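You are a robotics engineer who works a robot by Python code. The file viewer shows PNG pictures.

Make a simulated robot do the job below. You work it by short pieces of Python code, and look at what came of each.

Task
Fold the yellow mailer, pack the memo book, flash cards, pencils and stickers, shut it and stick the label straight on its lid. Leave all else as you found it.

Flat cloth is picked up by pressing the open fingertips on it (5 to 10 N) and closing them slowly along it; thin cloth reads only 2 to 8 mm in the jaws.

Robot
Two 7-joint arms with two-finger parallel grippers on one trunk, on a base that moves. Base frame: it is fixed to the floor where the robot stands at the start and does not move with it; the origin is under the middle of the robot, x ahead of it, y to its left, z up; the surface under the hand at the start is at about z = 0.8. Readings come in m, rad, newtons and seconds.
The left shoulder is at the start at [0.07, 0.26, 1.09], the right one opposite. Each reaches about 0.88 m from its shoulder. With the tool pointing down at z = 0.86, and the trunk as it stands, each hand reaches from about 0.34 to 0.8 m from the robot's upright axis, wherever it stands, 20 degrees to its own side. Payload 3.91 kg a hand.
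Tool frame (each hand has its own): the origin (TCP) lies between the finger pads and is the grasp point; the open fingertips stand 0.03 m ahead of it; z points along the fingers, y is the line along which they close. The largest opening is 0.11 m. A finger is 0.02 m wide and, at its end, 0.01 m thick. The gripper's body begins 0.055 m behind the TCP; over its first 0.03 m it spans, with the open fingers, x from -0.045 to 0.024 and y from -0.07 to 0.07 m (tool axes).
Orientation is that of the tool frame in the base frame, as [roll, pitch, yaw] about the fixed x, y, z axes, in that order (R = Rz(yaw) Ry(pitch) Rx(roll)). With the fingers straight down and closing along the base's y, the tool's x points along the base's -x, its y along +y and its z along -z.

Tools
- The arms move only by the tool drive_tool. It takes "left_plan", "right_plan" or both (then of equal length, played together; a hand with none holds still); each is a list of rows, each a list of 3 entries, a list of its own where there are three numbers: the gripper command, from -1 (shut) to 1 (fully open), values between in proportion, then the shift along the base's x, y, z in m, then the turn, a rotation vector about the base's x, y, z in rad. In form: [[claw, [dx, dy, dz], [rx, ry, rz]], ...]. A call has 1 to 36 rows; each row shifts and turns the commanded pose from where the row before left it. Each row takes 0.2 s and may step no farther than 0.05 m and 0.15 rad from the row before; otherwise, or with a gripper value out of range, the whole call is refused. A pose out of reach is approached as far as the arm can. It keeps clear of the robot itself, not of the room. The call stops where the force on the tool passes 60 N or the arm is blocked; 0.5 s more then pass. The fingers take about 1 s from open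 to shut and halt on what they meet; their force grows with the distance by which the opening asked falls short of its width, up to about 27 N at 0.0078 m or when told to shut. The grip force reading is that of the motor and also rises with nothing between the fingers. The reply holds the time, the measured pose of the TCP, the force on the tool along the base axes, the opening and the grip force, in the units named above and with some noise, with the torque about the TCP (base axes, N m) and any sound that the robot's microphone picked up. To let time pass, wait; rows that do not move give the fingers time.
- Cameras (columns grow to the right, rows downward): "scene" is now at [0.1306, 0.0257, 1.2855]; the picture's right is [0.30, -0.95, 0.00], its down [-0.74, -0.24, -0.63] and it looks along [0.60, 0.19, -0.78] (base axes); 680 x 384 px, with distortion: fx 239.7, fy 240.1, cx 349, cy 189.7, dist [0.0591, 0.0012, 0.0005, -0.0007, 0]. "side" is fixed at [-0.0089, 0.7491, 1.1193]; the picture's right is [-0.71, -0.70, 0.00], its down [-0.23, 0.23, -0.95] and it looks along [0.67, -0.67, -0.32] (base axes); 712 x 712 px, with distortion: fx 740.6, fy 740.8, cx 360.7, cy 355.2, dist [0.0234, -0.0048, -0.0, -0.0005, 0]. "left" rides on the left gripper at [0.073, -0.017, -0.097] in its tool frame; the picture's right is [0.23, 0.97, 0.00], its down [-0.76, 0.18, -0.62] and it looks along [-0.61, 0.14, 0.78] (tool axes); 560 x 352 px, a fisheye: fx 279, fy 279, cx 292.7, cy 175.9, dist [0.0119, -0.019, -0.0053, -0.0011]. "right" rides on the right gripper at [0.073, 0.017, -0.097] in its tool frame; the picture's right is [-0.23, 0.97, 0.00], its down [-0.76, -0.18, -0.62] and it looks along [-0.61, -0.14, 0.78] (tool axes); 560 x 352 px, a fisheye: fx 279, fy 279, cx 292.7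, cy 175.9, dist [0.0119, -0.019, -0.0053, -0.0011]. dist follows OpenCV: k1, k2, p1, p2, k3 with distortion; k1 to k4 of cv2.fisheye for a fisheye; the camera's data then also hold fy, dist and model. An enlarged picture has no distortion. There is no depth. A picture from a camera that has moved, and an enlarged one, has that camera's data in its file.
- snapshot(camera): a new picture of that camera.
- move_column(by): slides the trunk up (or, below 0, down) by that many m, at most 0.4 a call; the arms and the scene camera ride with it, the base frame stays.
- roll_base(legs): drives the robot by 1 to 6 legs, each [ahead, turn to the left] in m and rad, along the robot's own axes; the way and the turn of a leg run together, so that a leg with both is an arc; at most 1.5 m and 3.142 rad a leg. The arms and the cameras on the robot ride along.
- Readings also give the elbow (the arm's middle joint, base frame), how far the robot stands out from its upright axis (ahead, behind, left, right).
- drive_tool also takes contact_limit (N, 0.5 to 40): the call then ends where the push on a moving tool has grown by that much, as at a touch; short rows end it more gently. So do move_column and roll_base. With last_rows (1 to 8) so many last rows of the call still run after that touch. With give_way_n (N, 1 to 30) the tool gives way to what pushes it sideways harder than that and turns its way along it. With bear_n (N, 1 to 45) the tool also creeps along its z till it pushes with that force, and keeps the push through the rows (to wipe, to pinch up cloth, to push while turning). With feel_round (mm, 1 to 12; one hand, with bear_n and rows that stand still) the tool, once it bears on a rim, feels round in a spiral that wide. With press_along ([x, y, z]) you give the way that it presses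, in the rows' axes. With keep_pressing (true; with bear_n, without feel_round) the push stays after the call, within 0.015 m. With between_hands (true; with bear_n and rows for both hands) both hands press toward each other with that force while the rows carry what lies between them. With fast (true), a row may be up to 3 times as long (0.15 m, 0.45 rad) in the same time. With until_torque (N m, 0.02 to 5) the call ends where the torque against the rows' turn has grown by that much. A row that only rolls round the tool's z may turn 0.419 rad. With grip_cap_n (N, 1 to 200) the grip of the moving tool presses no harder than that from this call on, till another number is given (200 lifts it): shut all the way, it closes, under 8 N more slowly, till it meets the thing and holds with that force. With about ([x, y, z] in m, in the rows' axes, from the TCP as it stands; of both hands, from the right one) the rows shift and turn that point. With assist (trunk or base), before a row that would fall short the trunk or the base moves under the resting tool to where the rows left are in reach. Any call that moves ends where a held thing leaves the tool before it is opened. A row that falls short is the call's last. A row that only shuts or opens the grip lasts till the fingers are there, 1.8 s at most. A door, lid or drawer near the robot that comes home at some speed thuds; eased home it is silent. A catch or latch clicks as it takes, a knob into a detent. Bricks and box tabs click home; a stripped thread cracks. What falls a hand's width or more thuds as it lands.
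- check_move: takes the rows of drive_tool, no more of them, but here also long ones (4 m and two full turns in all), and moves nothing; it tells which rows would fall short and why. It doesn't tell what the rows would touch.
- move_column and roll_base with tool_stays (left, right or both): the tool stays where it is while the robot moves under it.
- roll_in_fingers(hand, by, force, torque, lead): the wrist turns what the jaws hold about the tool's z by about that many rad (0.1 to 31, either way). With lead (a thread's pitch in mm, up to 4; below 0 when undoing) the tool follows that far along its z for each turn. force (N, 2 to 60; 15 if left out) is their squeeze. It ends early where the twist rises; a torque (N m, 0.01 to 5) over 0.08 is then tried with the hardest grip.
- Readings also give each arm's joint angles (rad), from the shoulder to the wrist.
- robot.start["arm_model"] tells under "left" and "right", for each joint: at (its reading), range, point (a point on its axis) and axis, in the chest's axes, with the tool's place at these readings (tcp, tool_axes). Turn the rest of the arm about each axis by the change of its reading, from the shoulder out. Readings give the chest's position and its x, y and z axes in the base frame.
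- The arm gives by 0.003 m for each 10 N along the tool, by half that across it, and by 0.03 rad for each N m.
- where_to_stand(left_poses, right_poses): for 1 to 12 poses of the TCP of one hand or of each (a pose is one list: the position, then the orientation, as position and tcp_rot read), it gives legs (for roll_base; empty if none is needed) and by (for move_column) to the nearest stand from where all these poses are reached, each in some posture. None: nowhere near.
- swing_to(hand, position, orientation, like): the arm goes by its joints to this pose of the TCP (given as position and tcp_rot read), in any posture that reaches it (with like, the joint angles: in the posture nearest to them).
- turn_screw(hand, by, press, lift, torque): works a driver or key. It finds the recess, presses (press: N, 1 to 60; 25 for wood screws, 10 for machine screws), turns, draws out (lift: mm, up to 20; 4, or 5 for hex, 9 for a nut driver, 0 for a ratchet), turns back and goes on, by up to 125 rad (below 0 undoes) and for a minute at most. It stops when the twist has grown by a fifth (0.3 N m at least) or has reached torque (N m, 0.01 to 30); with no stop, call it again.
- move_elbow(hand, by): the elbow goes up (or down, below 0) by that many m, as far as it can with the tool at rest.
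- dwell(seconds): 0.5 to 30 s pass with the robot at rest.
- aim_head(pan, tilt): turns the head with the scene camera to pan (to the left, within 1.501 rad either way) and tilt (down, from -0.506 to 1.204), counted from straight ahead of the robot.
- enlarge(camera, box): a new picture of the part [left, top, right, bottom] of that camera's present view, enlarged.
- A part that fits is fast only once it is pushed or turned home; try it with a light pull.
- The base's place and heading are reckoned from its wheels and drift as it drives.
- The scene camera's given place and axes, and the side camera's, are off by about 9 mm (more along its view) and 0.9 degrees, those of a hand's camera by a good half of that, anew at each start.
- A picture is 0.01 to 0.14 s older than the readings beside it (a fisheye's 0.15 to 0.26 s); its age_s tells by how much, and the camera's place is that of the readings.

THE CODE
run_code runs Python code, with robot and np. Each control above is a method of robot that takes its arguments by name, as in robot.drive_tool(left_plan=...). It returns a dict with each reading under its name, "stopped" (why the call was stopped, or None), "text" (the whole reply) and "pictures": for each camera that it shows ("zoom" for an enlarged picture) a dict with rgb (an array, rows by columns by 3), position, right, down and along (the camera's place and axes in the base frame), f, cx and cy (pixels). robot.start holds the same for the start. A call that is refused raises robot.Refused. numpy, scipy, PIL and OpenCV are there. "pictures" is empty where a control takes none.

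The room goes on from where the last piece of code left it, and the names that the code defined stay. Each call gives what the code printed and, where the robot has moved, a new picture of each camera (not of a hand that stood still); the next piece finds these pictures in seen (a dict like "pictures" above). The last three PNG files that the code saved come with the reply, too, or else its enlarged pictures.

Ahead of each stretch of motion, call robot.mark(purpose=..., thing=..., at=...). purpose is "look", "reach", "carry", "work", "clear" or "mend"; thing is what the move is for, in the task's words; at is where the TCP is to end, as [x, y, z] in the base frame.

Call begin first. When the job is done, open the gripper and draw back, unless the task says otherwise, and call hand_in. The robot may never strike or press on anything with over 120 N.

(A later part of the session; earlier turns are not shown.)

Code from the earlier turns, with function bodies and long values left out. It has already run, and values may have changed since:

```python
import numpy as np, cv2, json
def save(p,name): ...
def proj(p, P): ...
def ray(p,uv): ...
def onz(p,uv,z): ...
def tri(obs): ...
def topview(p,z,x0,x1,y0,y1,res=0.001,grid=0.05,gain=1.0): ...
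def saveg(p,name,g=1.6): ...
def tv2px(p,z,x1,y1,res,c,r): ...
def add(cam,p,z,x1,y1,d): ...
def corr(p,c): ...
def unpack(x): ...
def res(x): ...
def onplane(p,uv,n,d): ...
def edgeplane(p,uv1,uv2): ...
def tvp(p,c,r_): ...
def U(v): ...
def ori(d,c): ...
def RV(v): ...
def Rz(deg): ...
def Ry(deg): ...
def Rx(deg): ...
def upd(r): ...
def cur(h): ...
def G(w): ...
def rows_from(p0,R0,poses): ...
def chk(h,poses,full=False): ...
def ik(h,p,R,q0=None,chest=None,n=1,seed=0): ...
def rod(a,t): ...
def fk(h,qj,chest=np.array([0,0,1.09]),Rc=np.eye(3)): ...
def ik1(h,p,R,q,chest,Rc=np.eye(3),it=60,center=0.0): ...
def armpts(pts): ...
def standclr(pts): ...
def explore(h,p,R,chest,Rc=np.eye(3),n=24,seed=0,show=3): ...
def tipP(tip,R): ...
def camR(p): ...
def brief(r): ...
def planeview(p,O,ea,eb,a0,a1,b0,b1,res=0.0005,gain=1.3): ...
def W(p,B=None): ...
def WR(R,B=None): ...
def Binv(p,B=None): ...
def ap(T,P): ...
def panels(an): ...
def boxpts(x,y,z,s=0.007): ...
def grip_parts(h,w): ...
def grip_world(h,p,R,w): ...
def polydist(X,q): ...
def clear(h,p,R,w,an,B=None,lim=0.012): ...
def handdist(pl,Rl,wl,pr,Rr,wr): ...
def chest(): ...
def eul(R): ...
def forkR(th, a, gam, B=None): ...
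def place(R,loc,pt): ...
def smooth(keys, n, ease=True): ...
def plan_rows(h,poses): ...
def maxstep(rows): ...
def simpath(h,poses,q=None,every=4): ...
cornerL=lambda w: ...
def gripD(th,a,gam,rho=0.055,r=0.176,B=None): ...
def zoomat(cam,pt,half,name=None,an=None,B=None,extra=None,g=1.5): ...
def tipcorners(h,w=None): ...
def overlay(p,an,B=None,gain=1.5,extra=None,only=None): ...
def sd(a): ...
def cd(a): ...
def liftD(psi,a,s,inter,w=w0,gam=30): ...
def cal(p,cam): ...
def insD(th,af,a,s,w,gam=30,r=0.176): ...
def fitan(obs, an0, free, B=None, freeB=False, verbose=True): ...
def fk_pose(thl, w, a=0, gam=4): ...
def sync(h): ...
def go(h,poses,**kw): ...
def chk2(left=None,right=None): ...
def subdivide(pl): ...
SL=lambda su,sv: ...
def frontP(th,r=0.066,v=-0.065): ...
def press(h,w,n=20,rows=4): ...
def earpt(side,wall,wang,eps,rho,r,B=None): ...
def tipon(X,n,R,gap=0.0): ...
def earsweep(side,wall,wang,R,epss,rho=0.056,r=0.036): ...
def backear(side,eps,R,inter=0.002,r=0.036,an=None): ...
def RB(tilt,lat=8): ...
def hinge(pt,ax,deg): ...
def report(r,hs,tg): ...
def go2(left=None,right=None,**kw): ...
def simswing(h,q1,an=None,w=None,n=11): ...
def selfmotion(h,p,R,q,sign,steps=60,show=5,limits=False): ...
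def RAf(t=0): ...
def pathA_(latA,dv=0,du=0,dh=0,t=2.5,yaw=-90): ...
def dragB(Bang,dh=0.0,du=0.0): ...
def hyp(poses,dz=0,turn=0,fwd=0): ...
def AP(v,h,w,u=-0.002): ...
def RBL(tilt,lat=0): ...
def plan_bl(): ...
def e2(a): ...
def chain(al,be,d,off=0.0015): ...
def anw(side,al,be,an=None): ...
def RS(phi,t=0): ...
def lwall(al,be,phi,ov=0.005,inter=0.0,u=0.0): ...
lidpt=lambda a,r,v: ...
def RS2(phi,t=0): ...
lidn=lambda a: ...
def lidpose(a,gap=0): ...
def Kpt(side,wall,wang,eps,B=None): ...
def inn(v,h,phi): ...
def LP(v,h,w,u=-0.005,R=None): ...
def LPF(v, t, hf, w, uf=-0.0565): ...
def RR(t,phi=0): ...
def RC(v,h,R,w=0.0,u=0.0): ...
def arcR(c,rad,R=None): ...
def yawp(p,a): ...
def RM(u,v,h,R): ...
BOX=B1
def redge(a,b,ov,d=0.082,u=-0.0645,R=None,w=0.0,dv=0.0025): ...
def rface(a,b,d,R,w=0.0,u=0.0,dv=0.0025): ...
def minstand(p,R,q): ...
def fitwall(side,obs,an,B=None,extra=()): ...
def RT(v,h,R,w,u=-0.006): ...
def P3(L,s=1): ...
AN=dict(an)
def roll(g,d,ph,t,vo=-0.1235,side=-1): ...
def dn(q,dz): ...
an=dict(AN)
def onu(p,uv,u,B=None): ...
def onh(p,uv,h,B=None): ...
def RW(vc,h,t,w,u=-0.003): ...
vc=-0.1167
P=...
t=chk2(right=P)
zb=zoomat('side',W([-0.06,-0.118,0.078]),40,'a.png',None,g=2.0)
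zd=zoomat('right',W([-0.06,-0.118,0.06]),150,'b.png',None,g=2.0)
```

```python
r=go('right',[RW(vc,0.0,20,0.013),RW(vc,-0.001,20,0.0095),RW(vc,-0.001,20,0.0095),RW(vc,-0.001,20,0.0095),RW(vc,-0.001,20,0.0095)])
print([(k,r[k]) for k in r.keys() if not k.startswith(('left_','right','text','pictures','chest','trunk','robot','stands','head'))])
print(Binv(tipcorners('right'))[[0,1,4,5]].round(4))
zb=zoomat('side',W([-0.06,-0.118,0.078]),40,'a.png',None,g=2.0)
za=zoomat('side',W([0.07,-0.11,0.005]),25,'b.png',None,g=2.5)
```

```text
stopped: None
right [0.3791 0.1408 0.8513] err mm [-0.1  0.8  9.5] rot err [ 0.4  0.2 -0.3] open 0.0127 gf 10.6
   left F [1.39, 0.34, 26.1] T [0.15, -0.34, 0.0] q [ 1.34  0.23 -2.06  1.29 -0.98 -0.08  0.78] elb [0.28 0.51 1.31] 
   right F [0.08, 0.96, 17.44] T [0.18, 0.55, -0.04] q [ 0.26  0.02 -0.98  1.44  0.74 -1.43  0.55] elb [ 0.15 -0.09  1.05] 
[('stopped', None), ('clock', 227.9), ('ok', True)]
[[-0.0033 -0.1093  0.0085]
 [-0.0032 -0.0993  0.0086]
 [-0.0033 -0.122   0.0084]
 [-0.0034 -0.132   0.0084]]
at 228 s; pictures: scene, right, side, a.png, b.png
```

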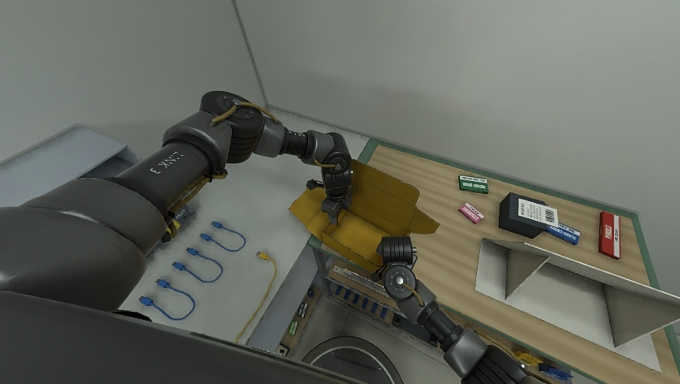

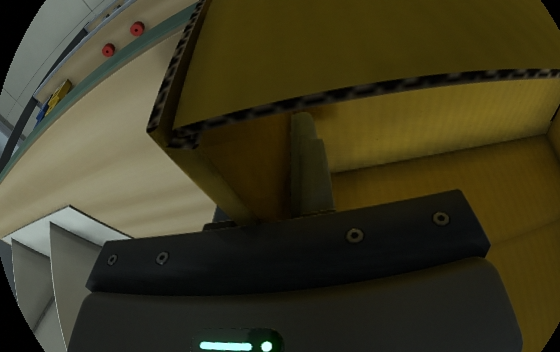

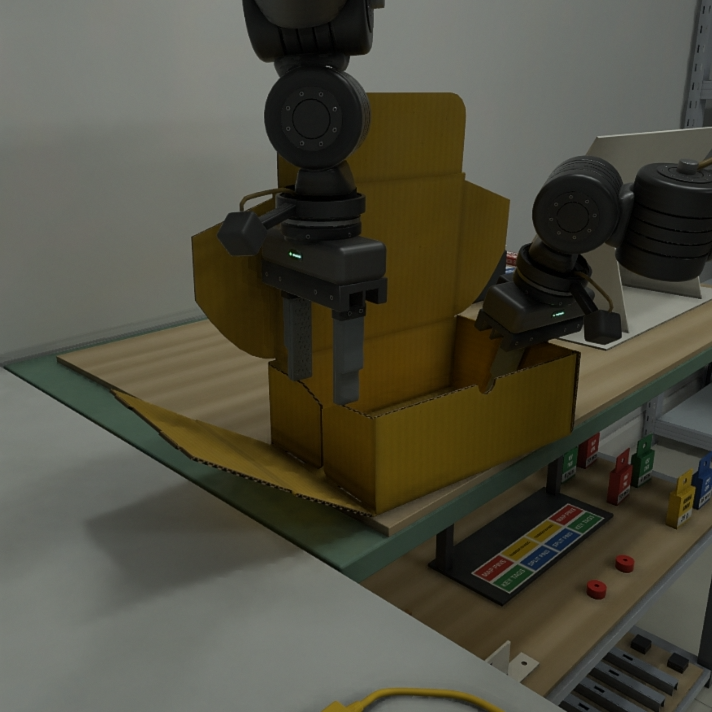

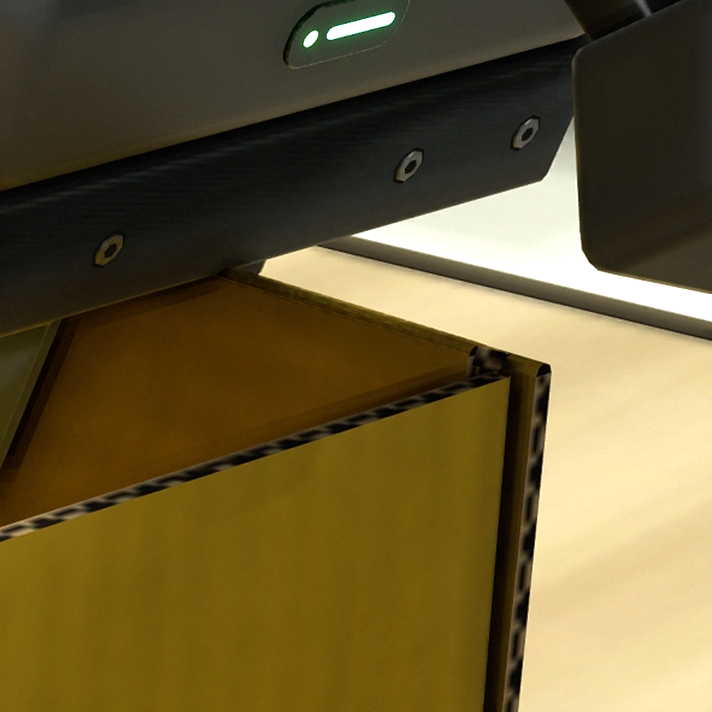

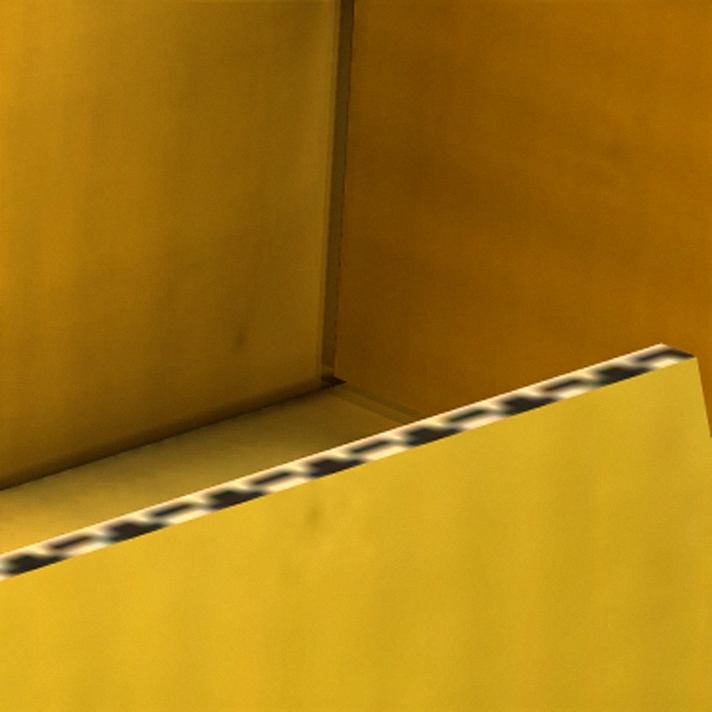

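```python
r=go('right',[RW(vc-0.001,-0.001,20,0.0045)]*5)
def extras(r): return [(k,r[k]) for k in r.keys() if not k.startswith(('left_','right','text','pictures','chest','trunk','robot','stands','head'))]
print(extras(r))
print(Binv(tipcorners('right'))[[0,1,4,5]].round(4))
zb=zoomat('side',W([-0.06,-0.118,0.078]),40,'a.png',None,g=2.0)
za=zoomat('side',W([0.07,-0.11,0.005]),25,'b.png',None,g=2.5)
```

```text
stopped: None
right [0.3783 0.1398 0.8508] err mm [-0.7  0.8  9. ] rot err [ 0.1  0.4 -0.6] open 0.0088 gf 18.1
   left F [2.14, 0.39, 25.42] T [0.15, -0.32, -0.01] q [ 1.34  0.23 -2.06  1.29 -0.98 -0.08  0.78] elb [0.28 0.51 1.31] 
   right F [-1.66, 0.31, 18.4] T [-0.14, 0.67, -0.23] q [ 0.26  0.02 -0.98  1.43  0.75 -1.44  0.55] elb [ 0.15 -0.09  1.05] 
[('stopped', None), ('clock', 229.0), ('ok', True)]
[[-0.004  -0.1125  0.008 ]
 [-0.0039 -0.1025  0.008 ]
 [-0.0041 -0.1213  0.008 ]
 [-0.0042 -0.1313  0.008 ]]
at 229 s; pictures: scene, right, side, a.png, b.png
```

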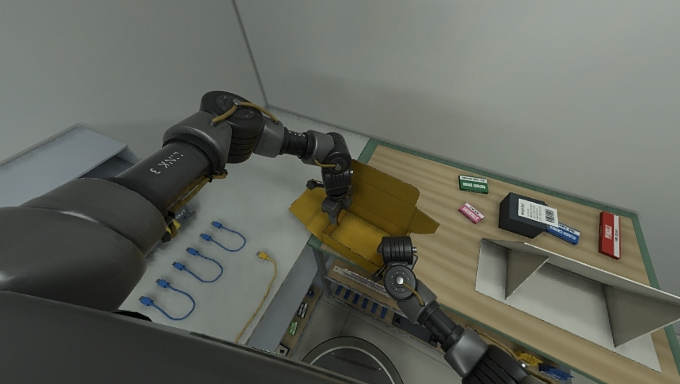

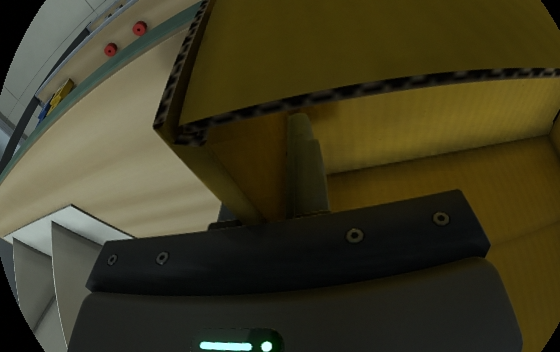

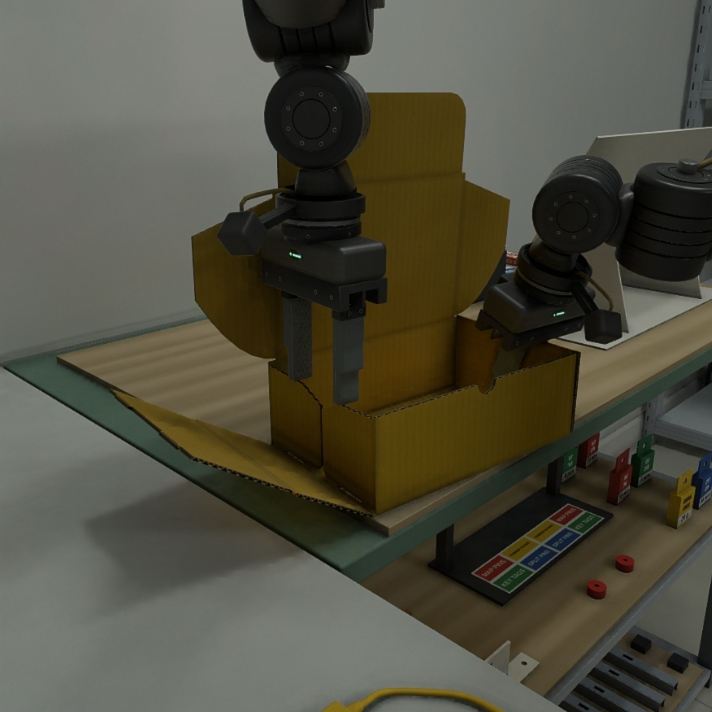

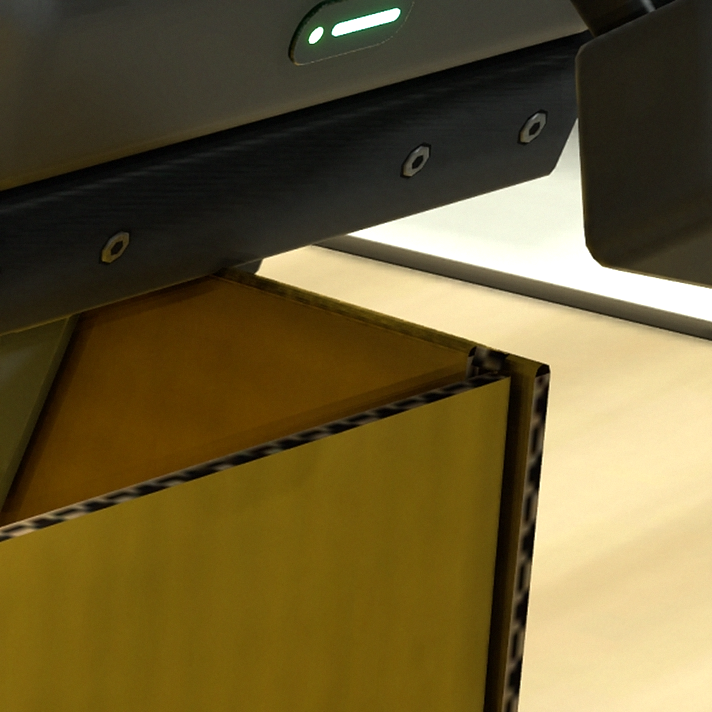

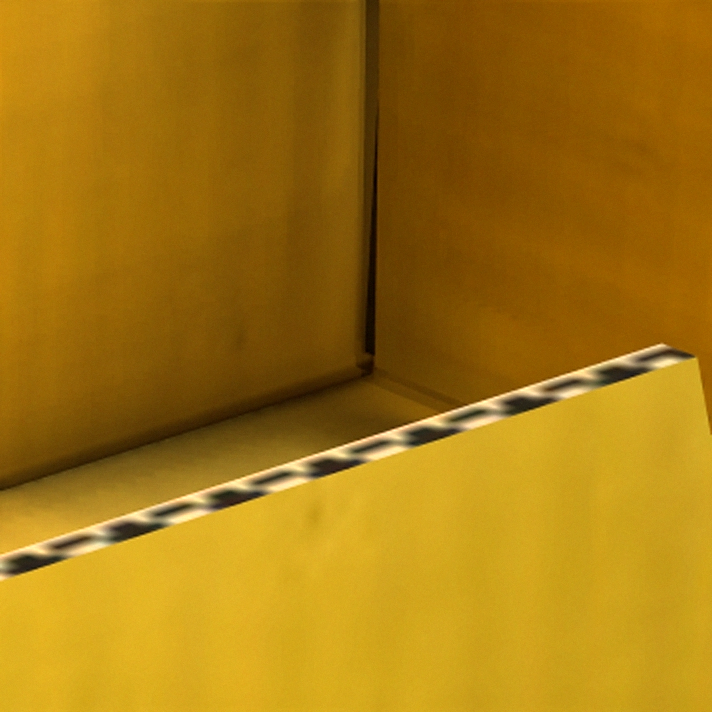

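```python
print('free corner',onu(za,(375,368),0.0735).round(4),' floor/back junction',onu(za,(200,427),0.0787).round(4),onu(za,(20,484),0.0787).round(4))
zc=zoomat('scene',W([-0.03,-0.112,0.0]),20,'a.png',None,g=2.5)
zd=zoomat('right',W([-0.02,-0.114,0.005]),40,'b.png',None,g=2.5)
zb=zoomat('side',W([-0.076,-0.118,0.08]),12,'c.png',None,g=2.5)
```

```text
free corner [ 0.0735 -0.1153  0.002 ]  floor/back junction [ 0.0787 -0.1013 -0.0012] [ 0.0787 -0.082  -0.0011]
at 229 s; pictures: a.png, b.png, c.png
```

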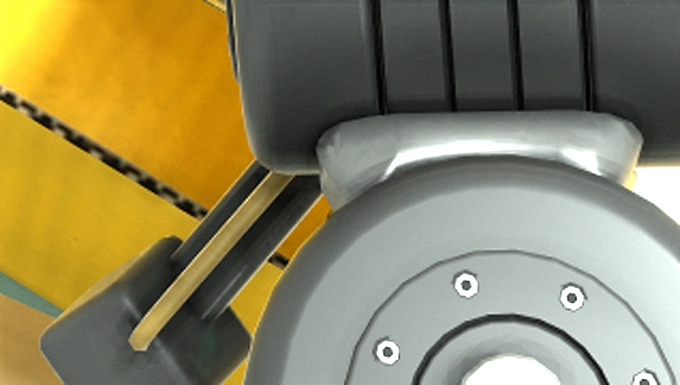

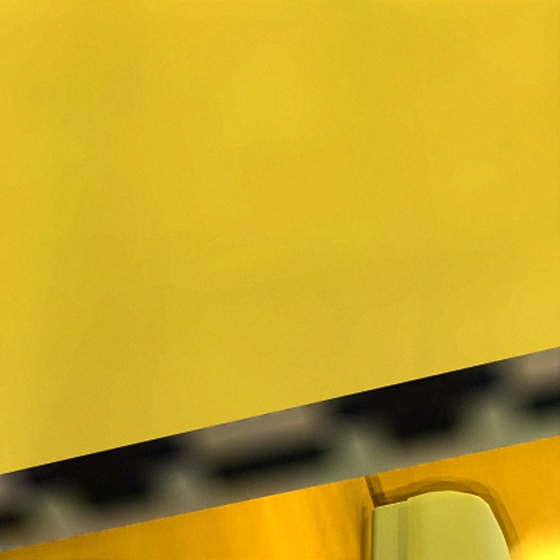

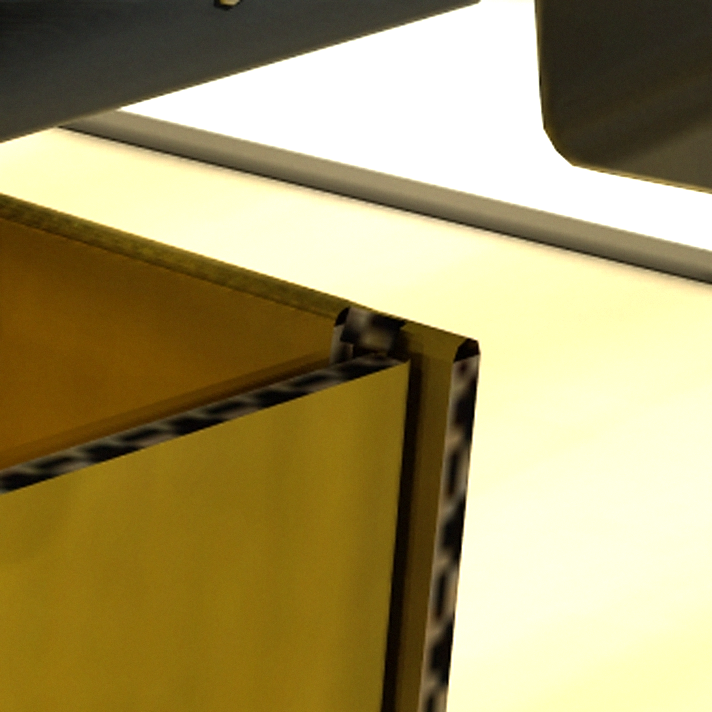

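```python
vc=-0.1150
P=[RW(-0.1165,0.006,20,0.0045),RW(-0.116,0.0105,20,0.0145),RW(vc,0.0105,20,0.0145),RW(vc,0.009,20,0.0107),RW(vc,0.008,20,0.0107),RW(vc,0.008,20,0.0107),RW(vc,0.008,20,0.0107)]
r=go('right',P); print(extras(r)); print(Binv(tipcorners('right'))[[0,1,4,5]].round(4))
za=zoomat('side',W([0.07,-0.11,0.005]),25,'a.png',None,g=2.5)
r=go('right',[RW(vc,0.003,20,0.0107),RW(vc,-0.002,20,0.0107),RW(vc,-0.004,20,0.0107),RW(vc,-0.004,20,0.0107),RW(vc,-0.004,20,0.0107)]); print(extras(r)); print(Binv(tipcorners('right'))[[0,1,4,5]].round(4))
za=zoomat('side',W([0.07,-0.11,0.005]),25,'b.png',None,g=2.5)
zb=zoomat('side',W([-0.076,-0.118,0.08]),12,'c.png',None,g=2.5)
```

```text
stopped: None
right [0.3778 0.1397 0.8531] err mm [-1.6 -2.   2.3] rot err [ 0.1 -0.2 -0.3] open 0.0108 gf 2.8
   left F [-0.43, 1.39, 26.19] T [0.22, -0.34, -0.01] q [ 1.35  0.24 -2.06  1.29 -0.98 -0.08  0.78] elb [0.28 0.51 1.31] 
   right F [-0.81, -1.83, 3.74] T [0.01, 0.01, 0.01] q [ 0.27  0.03 -1.    1.44  0.76 -1.44  0.56] elb [ 0.15 -0.1   1.05] 
[('stopped', None), ('clock', 230.5), ('ok', True)]
[[-0.0042 -0.1117  0.0103]
 [-0.0041 -0.1017  0.0103]
 [-0.0042 -0.1225  0.0103]
 [-0.0043 -0.1325  0.0103]]
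stopped: None
right [0.3785 0.1396 0.8508] err mm [-0.9 -2.1 12. ] rot err [ 0.5  0.6 -0.3] open 0.0116 gf 3.4
   left F [2.58, 2.21, 25.32] T [0.2, -0.32, 0.0] q [ 1.34  0.23 -2.07  1.29 -0.98 -0.08  0.78] elb [0.28 0.51 1.31] 
   right F [-1.44, -8.74, 24.04] T [0.08, 0.61, 0.03] q [ 0.26  0.01 -0.96  1.43  0.73 -1.42  0.55] elb [ 0.15 -0.09  1.05] 
[('stopped', None), ('clock', 231.6), ('ok', True)]
[[-0.0039 -0.1111  0.008 ]
 [-0.0039 -0.1011  0.0081]
 [-0.004  -0.1227  0.0079]
 [-0.004  -0.1327  0.0079]]
at 232 s; pictures: scene, side, a.png, b.png, c.png
```

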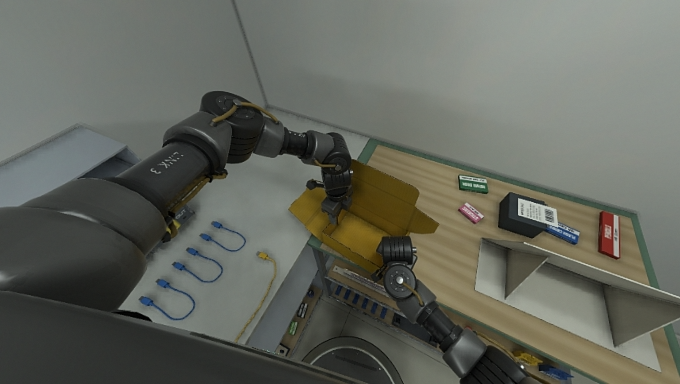

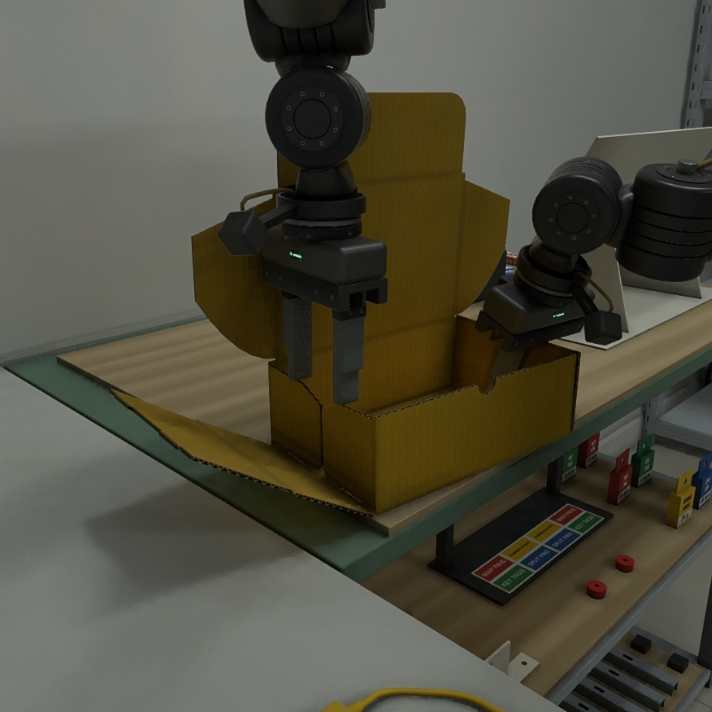

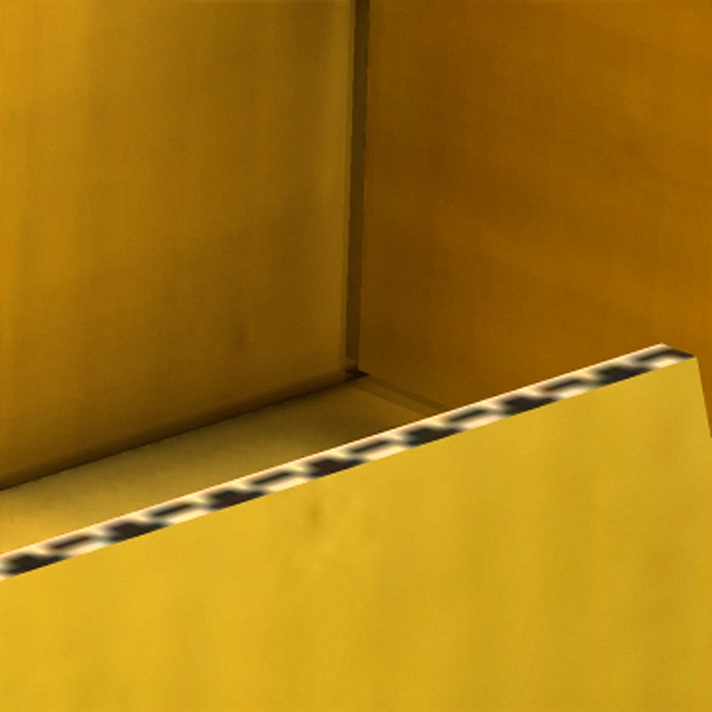

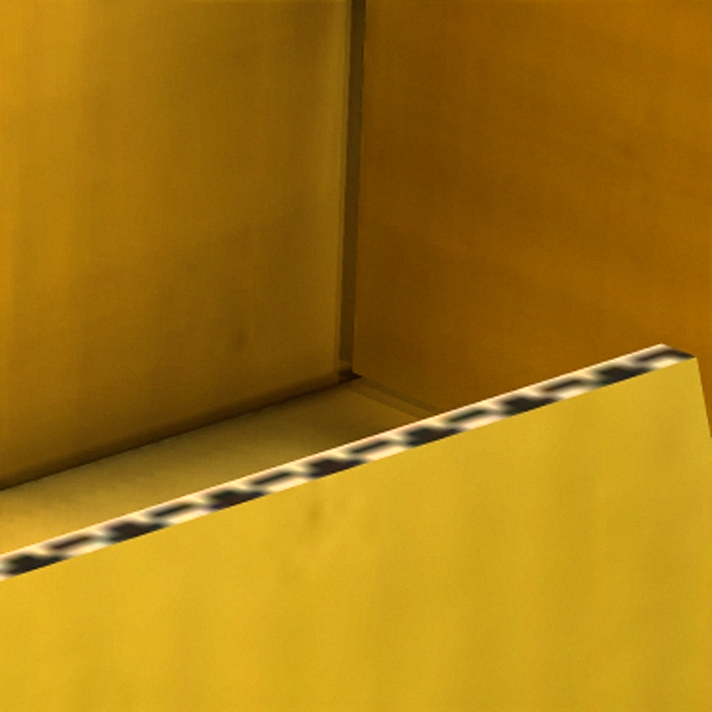

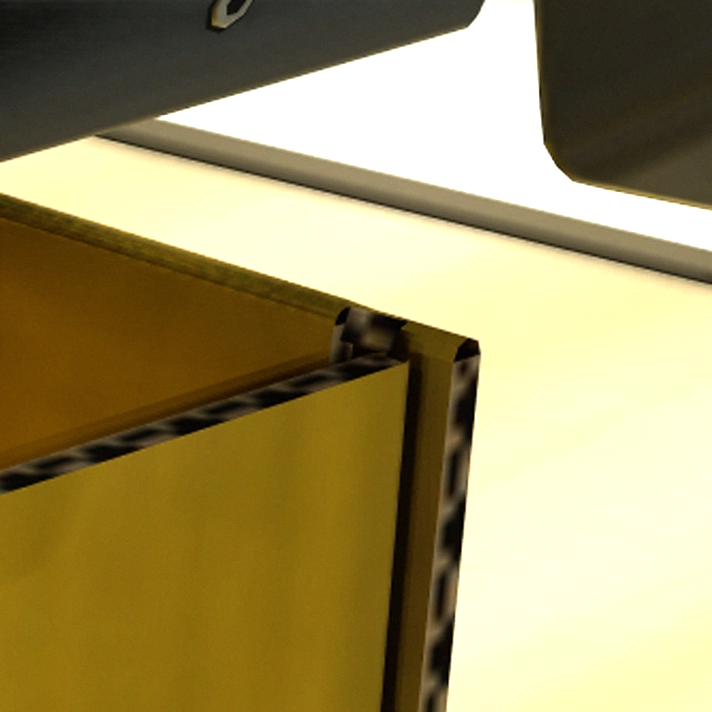

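```python
za=zoomat('side',W([0.076,-0.116,0.08]),20,'a.png',None,g=2.5)
zd=zoomat('right',W([-0.076,-0.116,0.082]),40,'b.png',None,g=2.5)
an=dict(AN); an.update({'oR':90,'sR':70,'iR':110})
zl=zoomat('left',W([0.0,0.12,0.06]),170,'c.png',an,extra=tipcorners('left'))
```

```text
at 232 s; pictures: a.png, b.png, c.png
```

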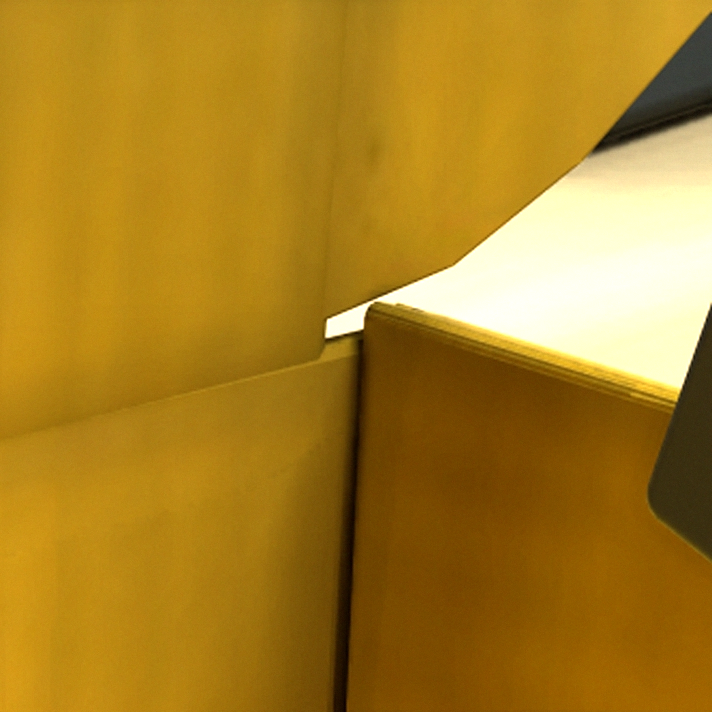

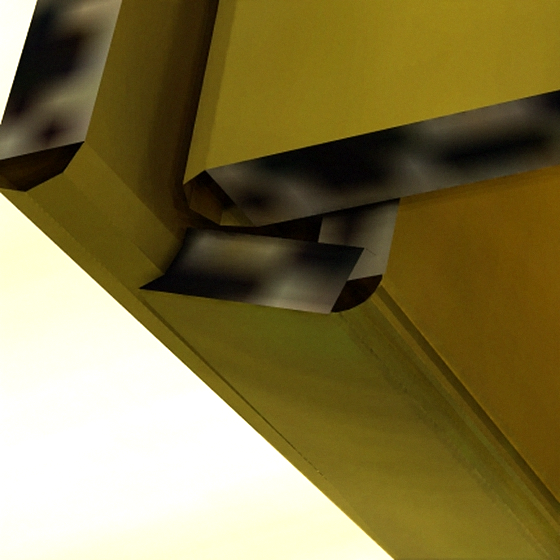

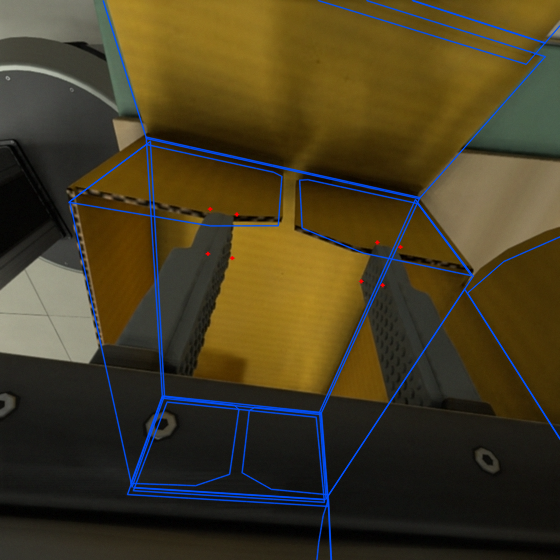

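```python
vc=-0.1160
P=[RW(vc,0.004,20,0.0107),RW(vc,0.012,20,0.0107),RW(vc,0.020,18,0.022),RW(vc,0.028,16,0.022),RW(vc,0.028,16,0.022)]
robot.mark(purpose='work',thing='yellow mailer: check that the right wall is locked',at=[float(x) for x in P[-1][0]])
r=go('right',P); print(extras(r)); print(Binv(tipcorners('right'))[[0,1,4,5]].round(4))
za=zoomat('side',W([0.07,-0.11,0.005]),25,'a.png',None,g=2.5)
zd=zoomat('right',W([-0.035,-0.11,0.0]),40,'b.png',None,g=2.5)
zb=zoomat('side',W([-0.076,-0.118,0.08]),12,'c.png',None,g=2.5)
```

```text
stopped: None
right [0.3821 0.1381 0.8699] err mm [ 0.7 -2.3 -0.9] rot err [ 0.3 -0.3 -0.3] open 0.0221 gf 0.2
   left F [-1.1, 0.8, 27.0] T [0.19, -0.3, 0.02] q [ 1.35  0.24 -2.06  1.29 -0.98 -0.08  0.78] elb [0.28 0.51 1.31] 
   right F [0.7, 2.2, 1.4] T [0.04, 0.03, 0.05] q [ 0.28  0.03 -0.95  1.49  0.74 -1.54  0.52] elb [ 0.16 -0.09  1.05] 
[('stopped', None), ('clock', 233.5), ('ok', True)]
[[-0.0018 -0.107   0.0272]
 [-0.0018 -0.097   0.0272]
 [-0.002  -0.1291  0.027 ]
 [-0.002  -0.1391  0.027 ]]
at 233 s; pictures: scene, right, side, a.png, b.png, c.png
```

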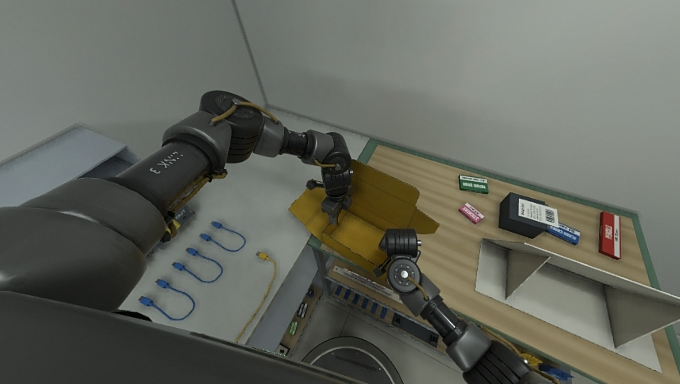

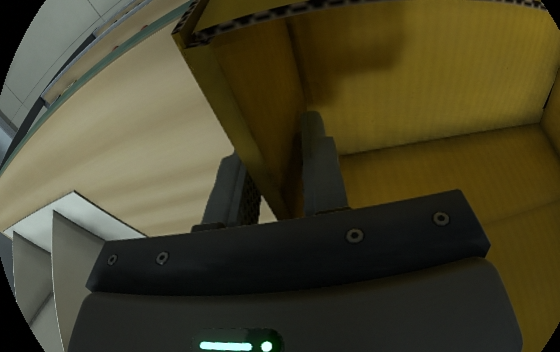

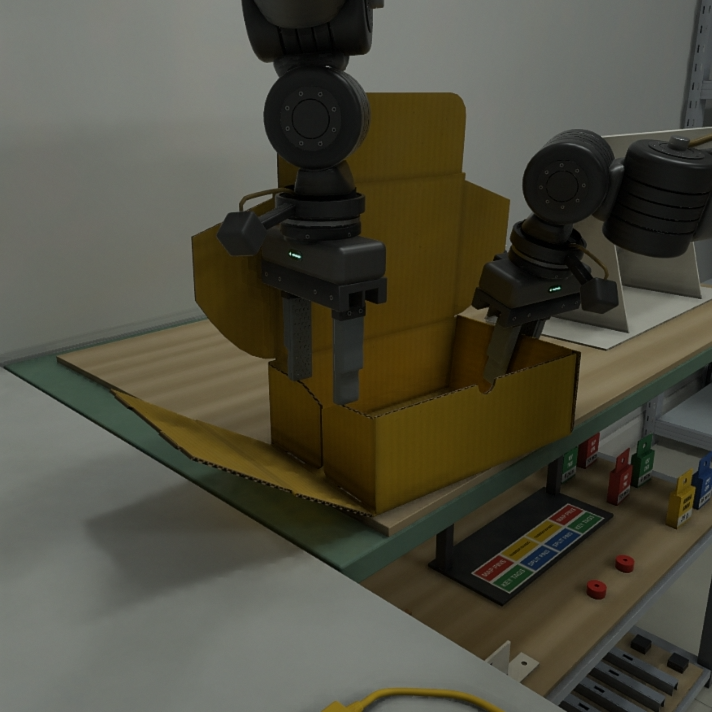

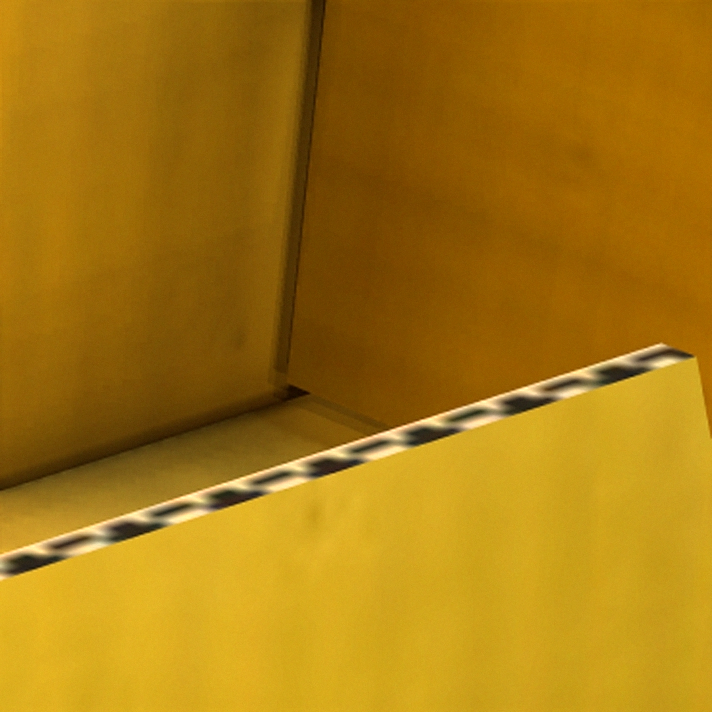

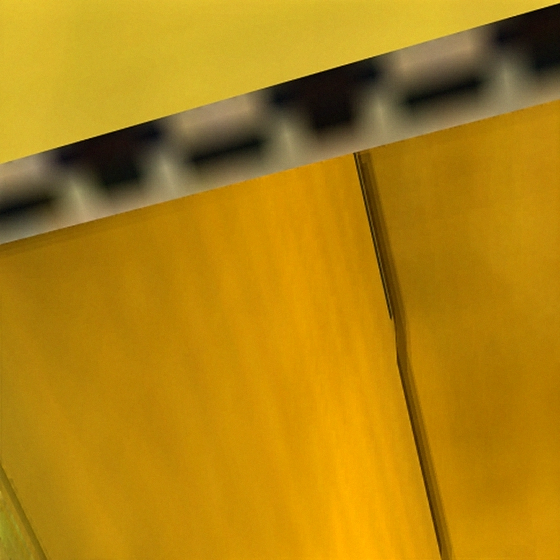

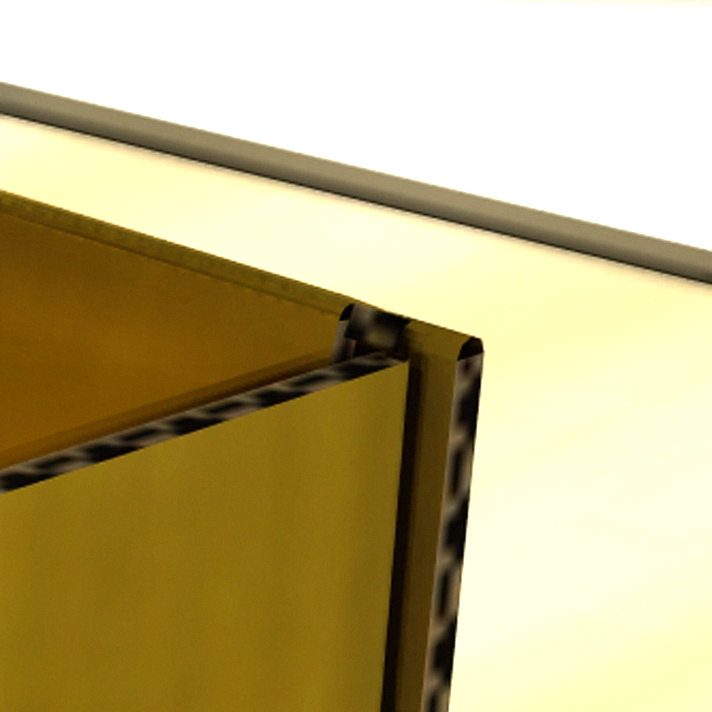

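```python
z1=zoomat('side',W([-0.075,0.12,0.078]),30,'a.png',None,g=2.0)
z2=zoomat('side',W([0.075,0.12,0.078]),30,'b.png',None,g=2.0)
z3=zoomat('side',W([-0.06,0.125,0.005]),45,'c.png',None,g=2.5)
```

```text
at 233 s; pictures: a.png, b.png, c.png
```

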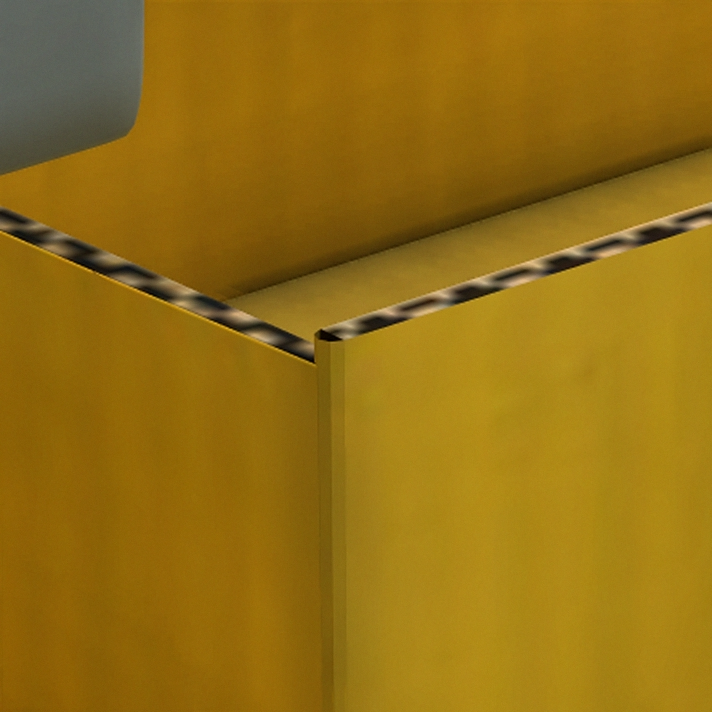

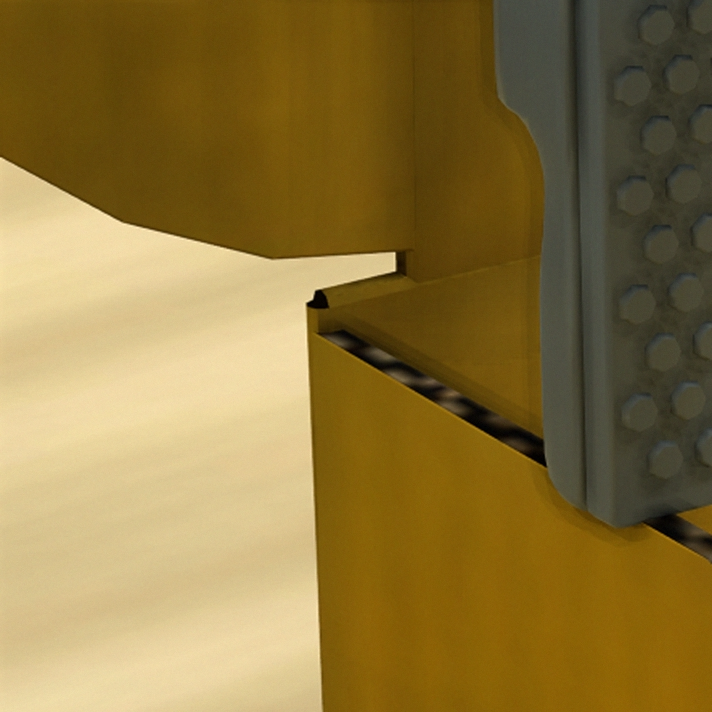

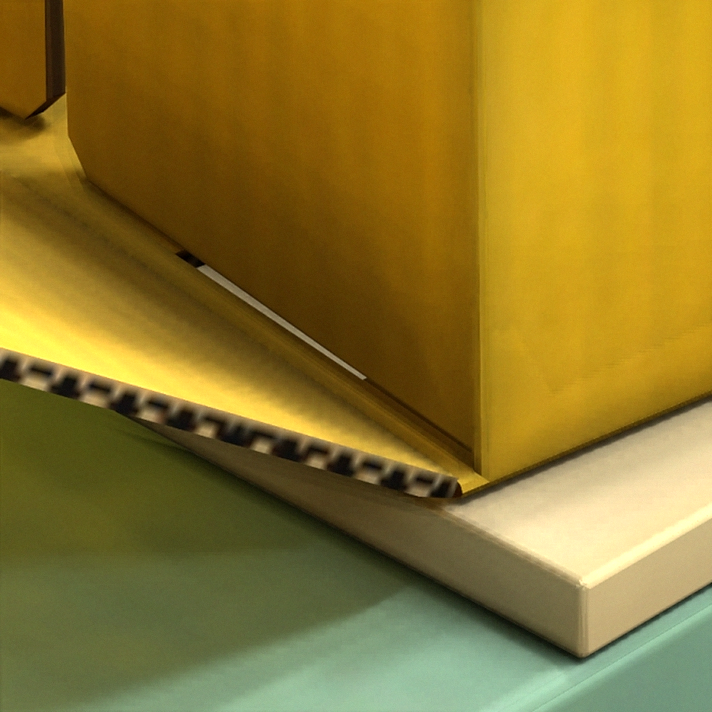

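```python
vc=-0.1160
robot.mark(purpose='work',thing='yellow mailer: right tabs pressed home',at=[float(x) for x in RW(vc,0.006,20,0.009)[0]])
P=[RW(vc,0.018,18,0.016),RW(vc,0.011,20,0.013),RW(vc,0.010,20,0.0),RW(vc,0.010,20,0.0),RW(vc,0.010,20,0.0)]
r=go('right',P,grip_cap_n=5); print(extras(r)); print(Binv(tipcorners('right'))[[0,1,4,5]].round(4))
za=zoomat('side',W([0.07,-0.11,0.005]),25,'a.png',None,g=2.5)
r=go('right',[RW(vc-0.0005,0.004,20,0.0),RW(vc-0.0012,-0.001,20,0.0),RW(vc-0.002,-0.005,20,0.0),RW(vc-0.002,-0.005,20,0.0),RW(vc-0.002,-0.005,20,0.0)]); print(extras(r)); print(Binv(tipcorners('right'))[[0,1,4,5]].round(4))
za=zoomat('side',W([0.07,-0.11,0.005]),25,'b.png',None,g=2.5)
zb=zoomat('side',W([-0.076,-0.118,0.08]),12,'c.png',None,g=2.5)
```

```text
stopped: None
right [0.3787 0.1407 0.8542] err mm [-0.5  0.   1.4] rot err [ 0.1 -0.2 -0.2] open 0.0118 gf 2.9
   left F [-0.92, 0.09, 27.39] T [0.2, -0.36, -0.03] q [ 1.35  0.24 -2.06  1.29 -0.98 -0.08  0.78] elb [0.28 0.51 1.31] 
   right F [0.63, 4.08, 1.56] T [-0.02, 0.11, -0.1] q [ 0.27  0.03 -1.01  1.44  0.76 -1.44  0.55] elb [ 0.15 -0.09  1.05] 
[('stopped', None), ('clock', 234.7), ('ok', True)]
[[-0.0034 -0.1101  0.0114]
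 [-0.0034 -0.1001  0.0114]
 [-0.0035 -0.1219  0.0114]
 [-0.0035 -0.1319  0.0114]]
stopped: None
right [0.3777 0.1392 0.85  ] err mm [-1.3  0.5 12.2] rot err [ 0.3  0.9 -0.5] open 0.0096 gf 4.0
   left F [2.9, 0.42, 25.77] T [0.17, -0.33, -0.06] q [ 1.34  0.23 -2.06  1.29 -0.98 -0.08  0.78] elb [0.28 0.51 1.31] 
   right F [0.07, 0.72, 27.5] T [-0.08, 0.76, -0.19] q [ 0.26  0.01 -0.96  1.43  0.74 -1.43  0.54] elb [ 0.15 -0.09  1.05] 
[('stopped', None), ('clock', 235.9), ('ok', True)]
[[-0.0048 -0.1128  0.0072]
 [-0.0047 -0.1028  0.0072]
 [-0.0049 -0.1224  0.0072]
 [-0.005  -0.1324  0.0071]]
at 236 s; pictures: scene, right, side, a.png, b.png, c.png
```

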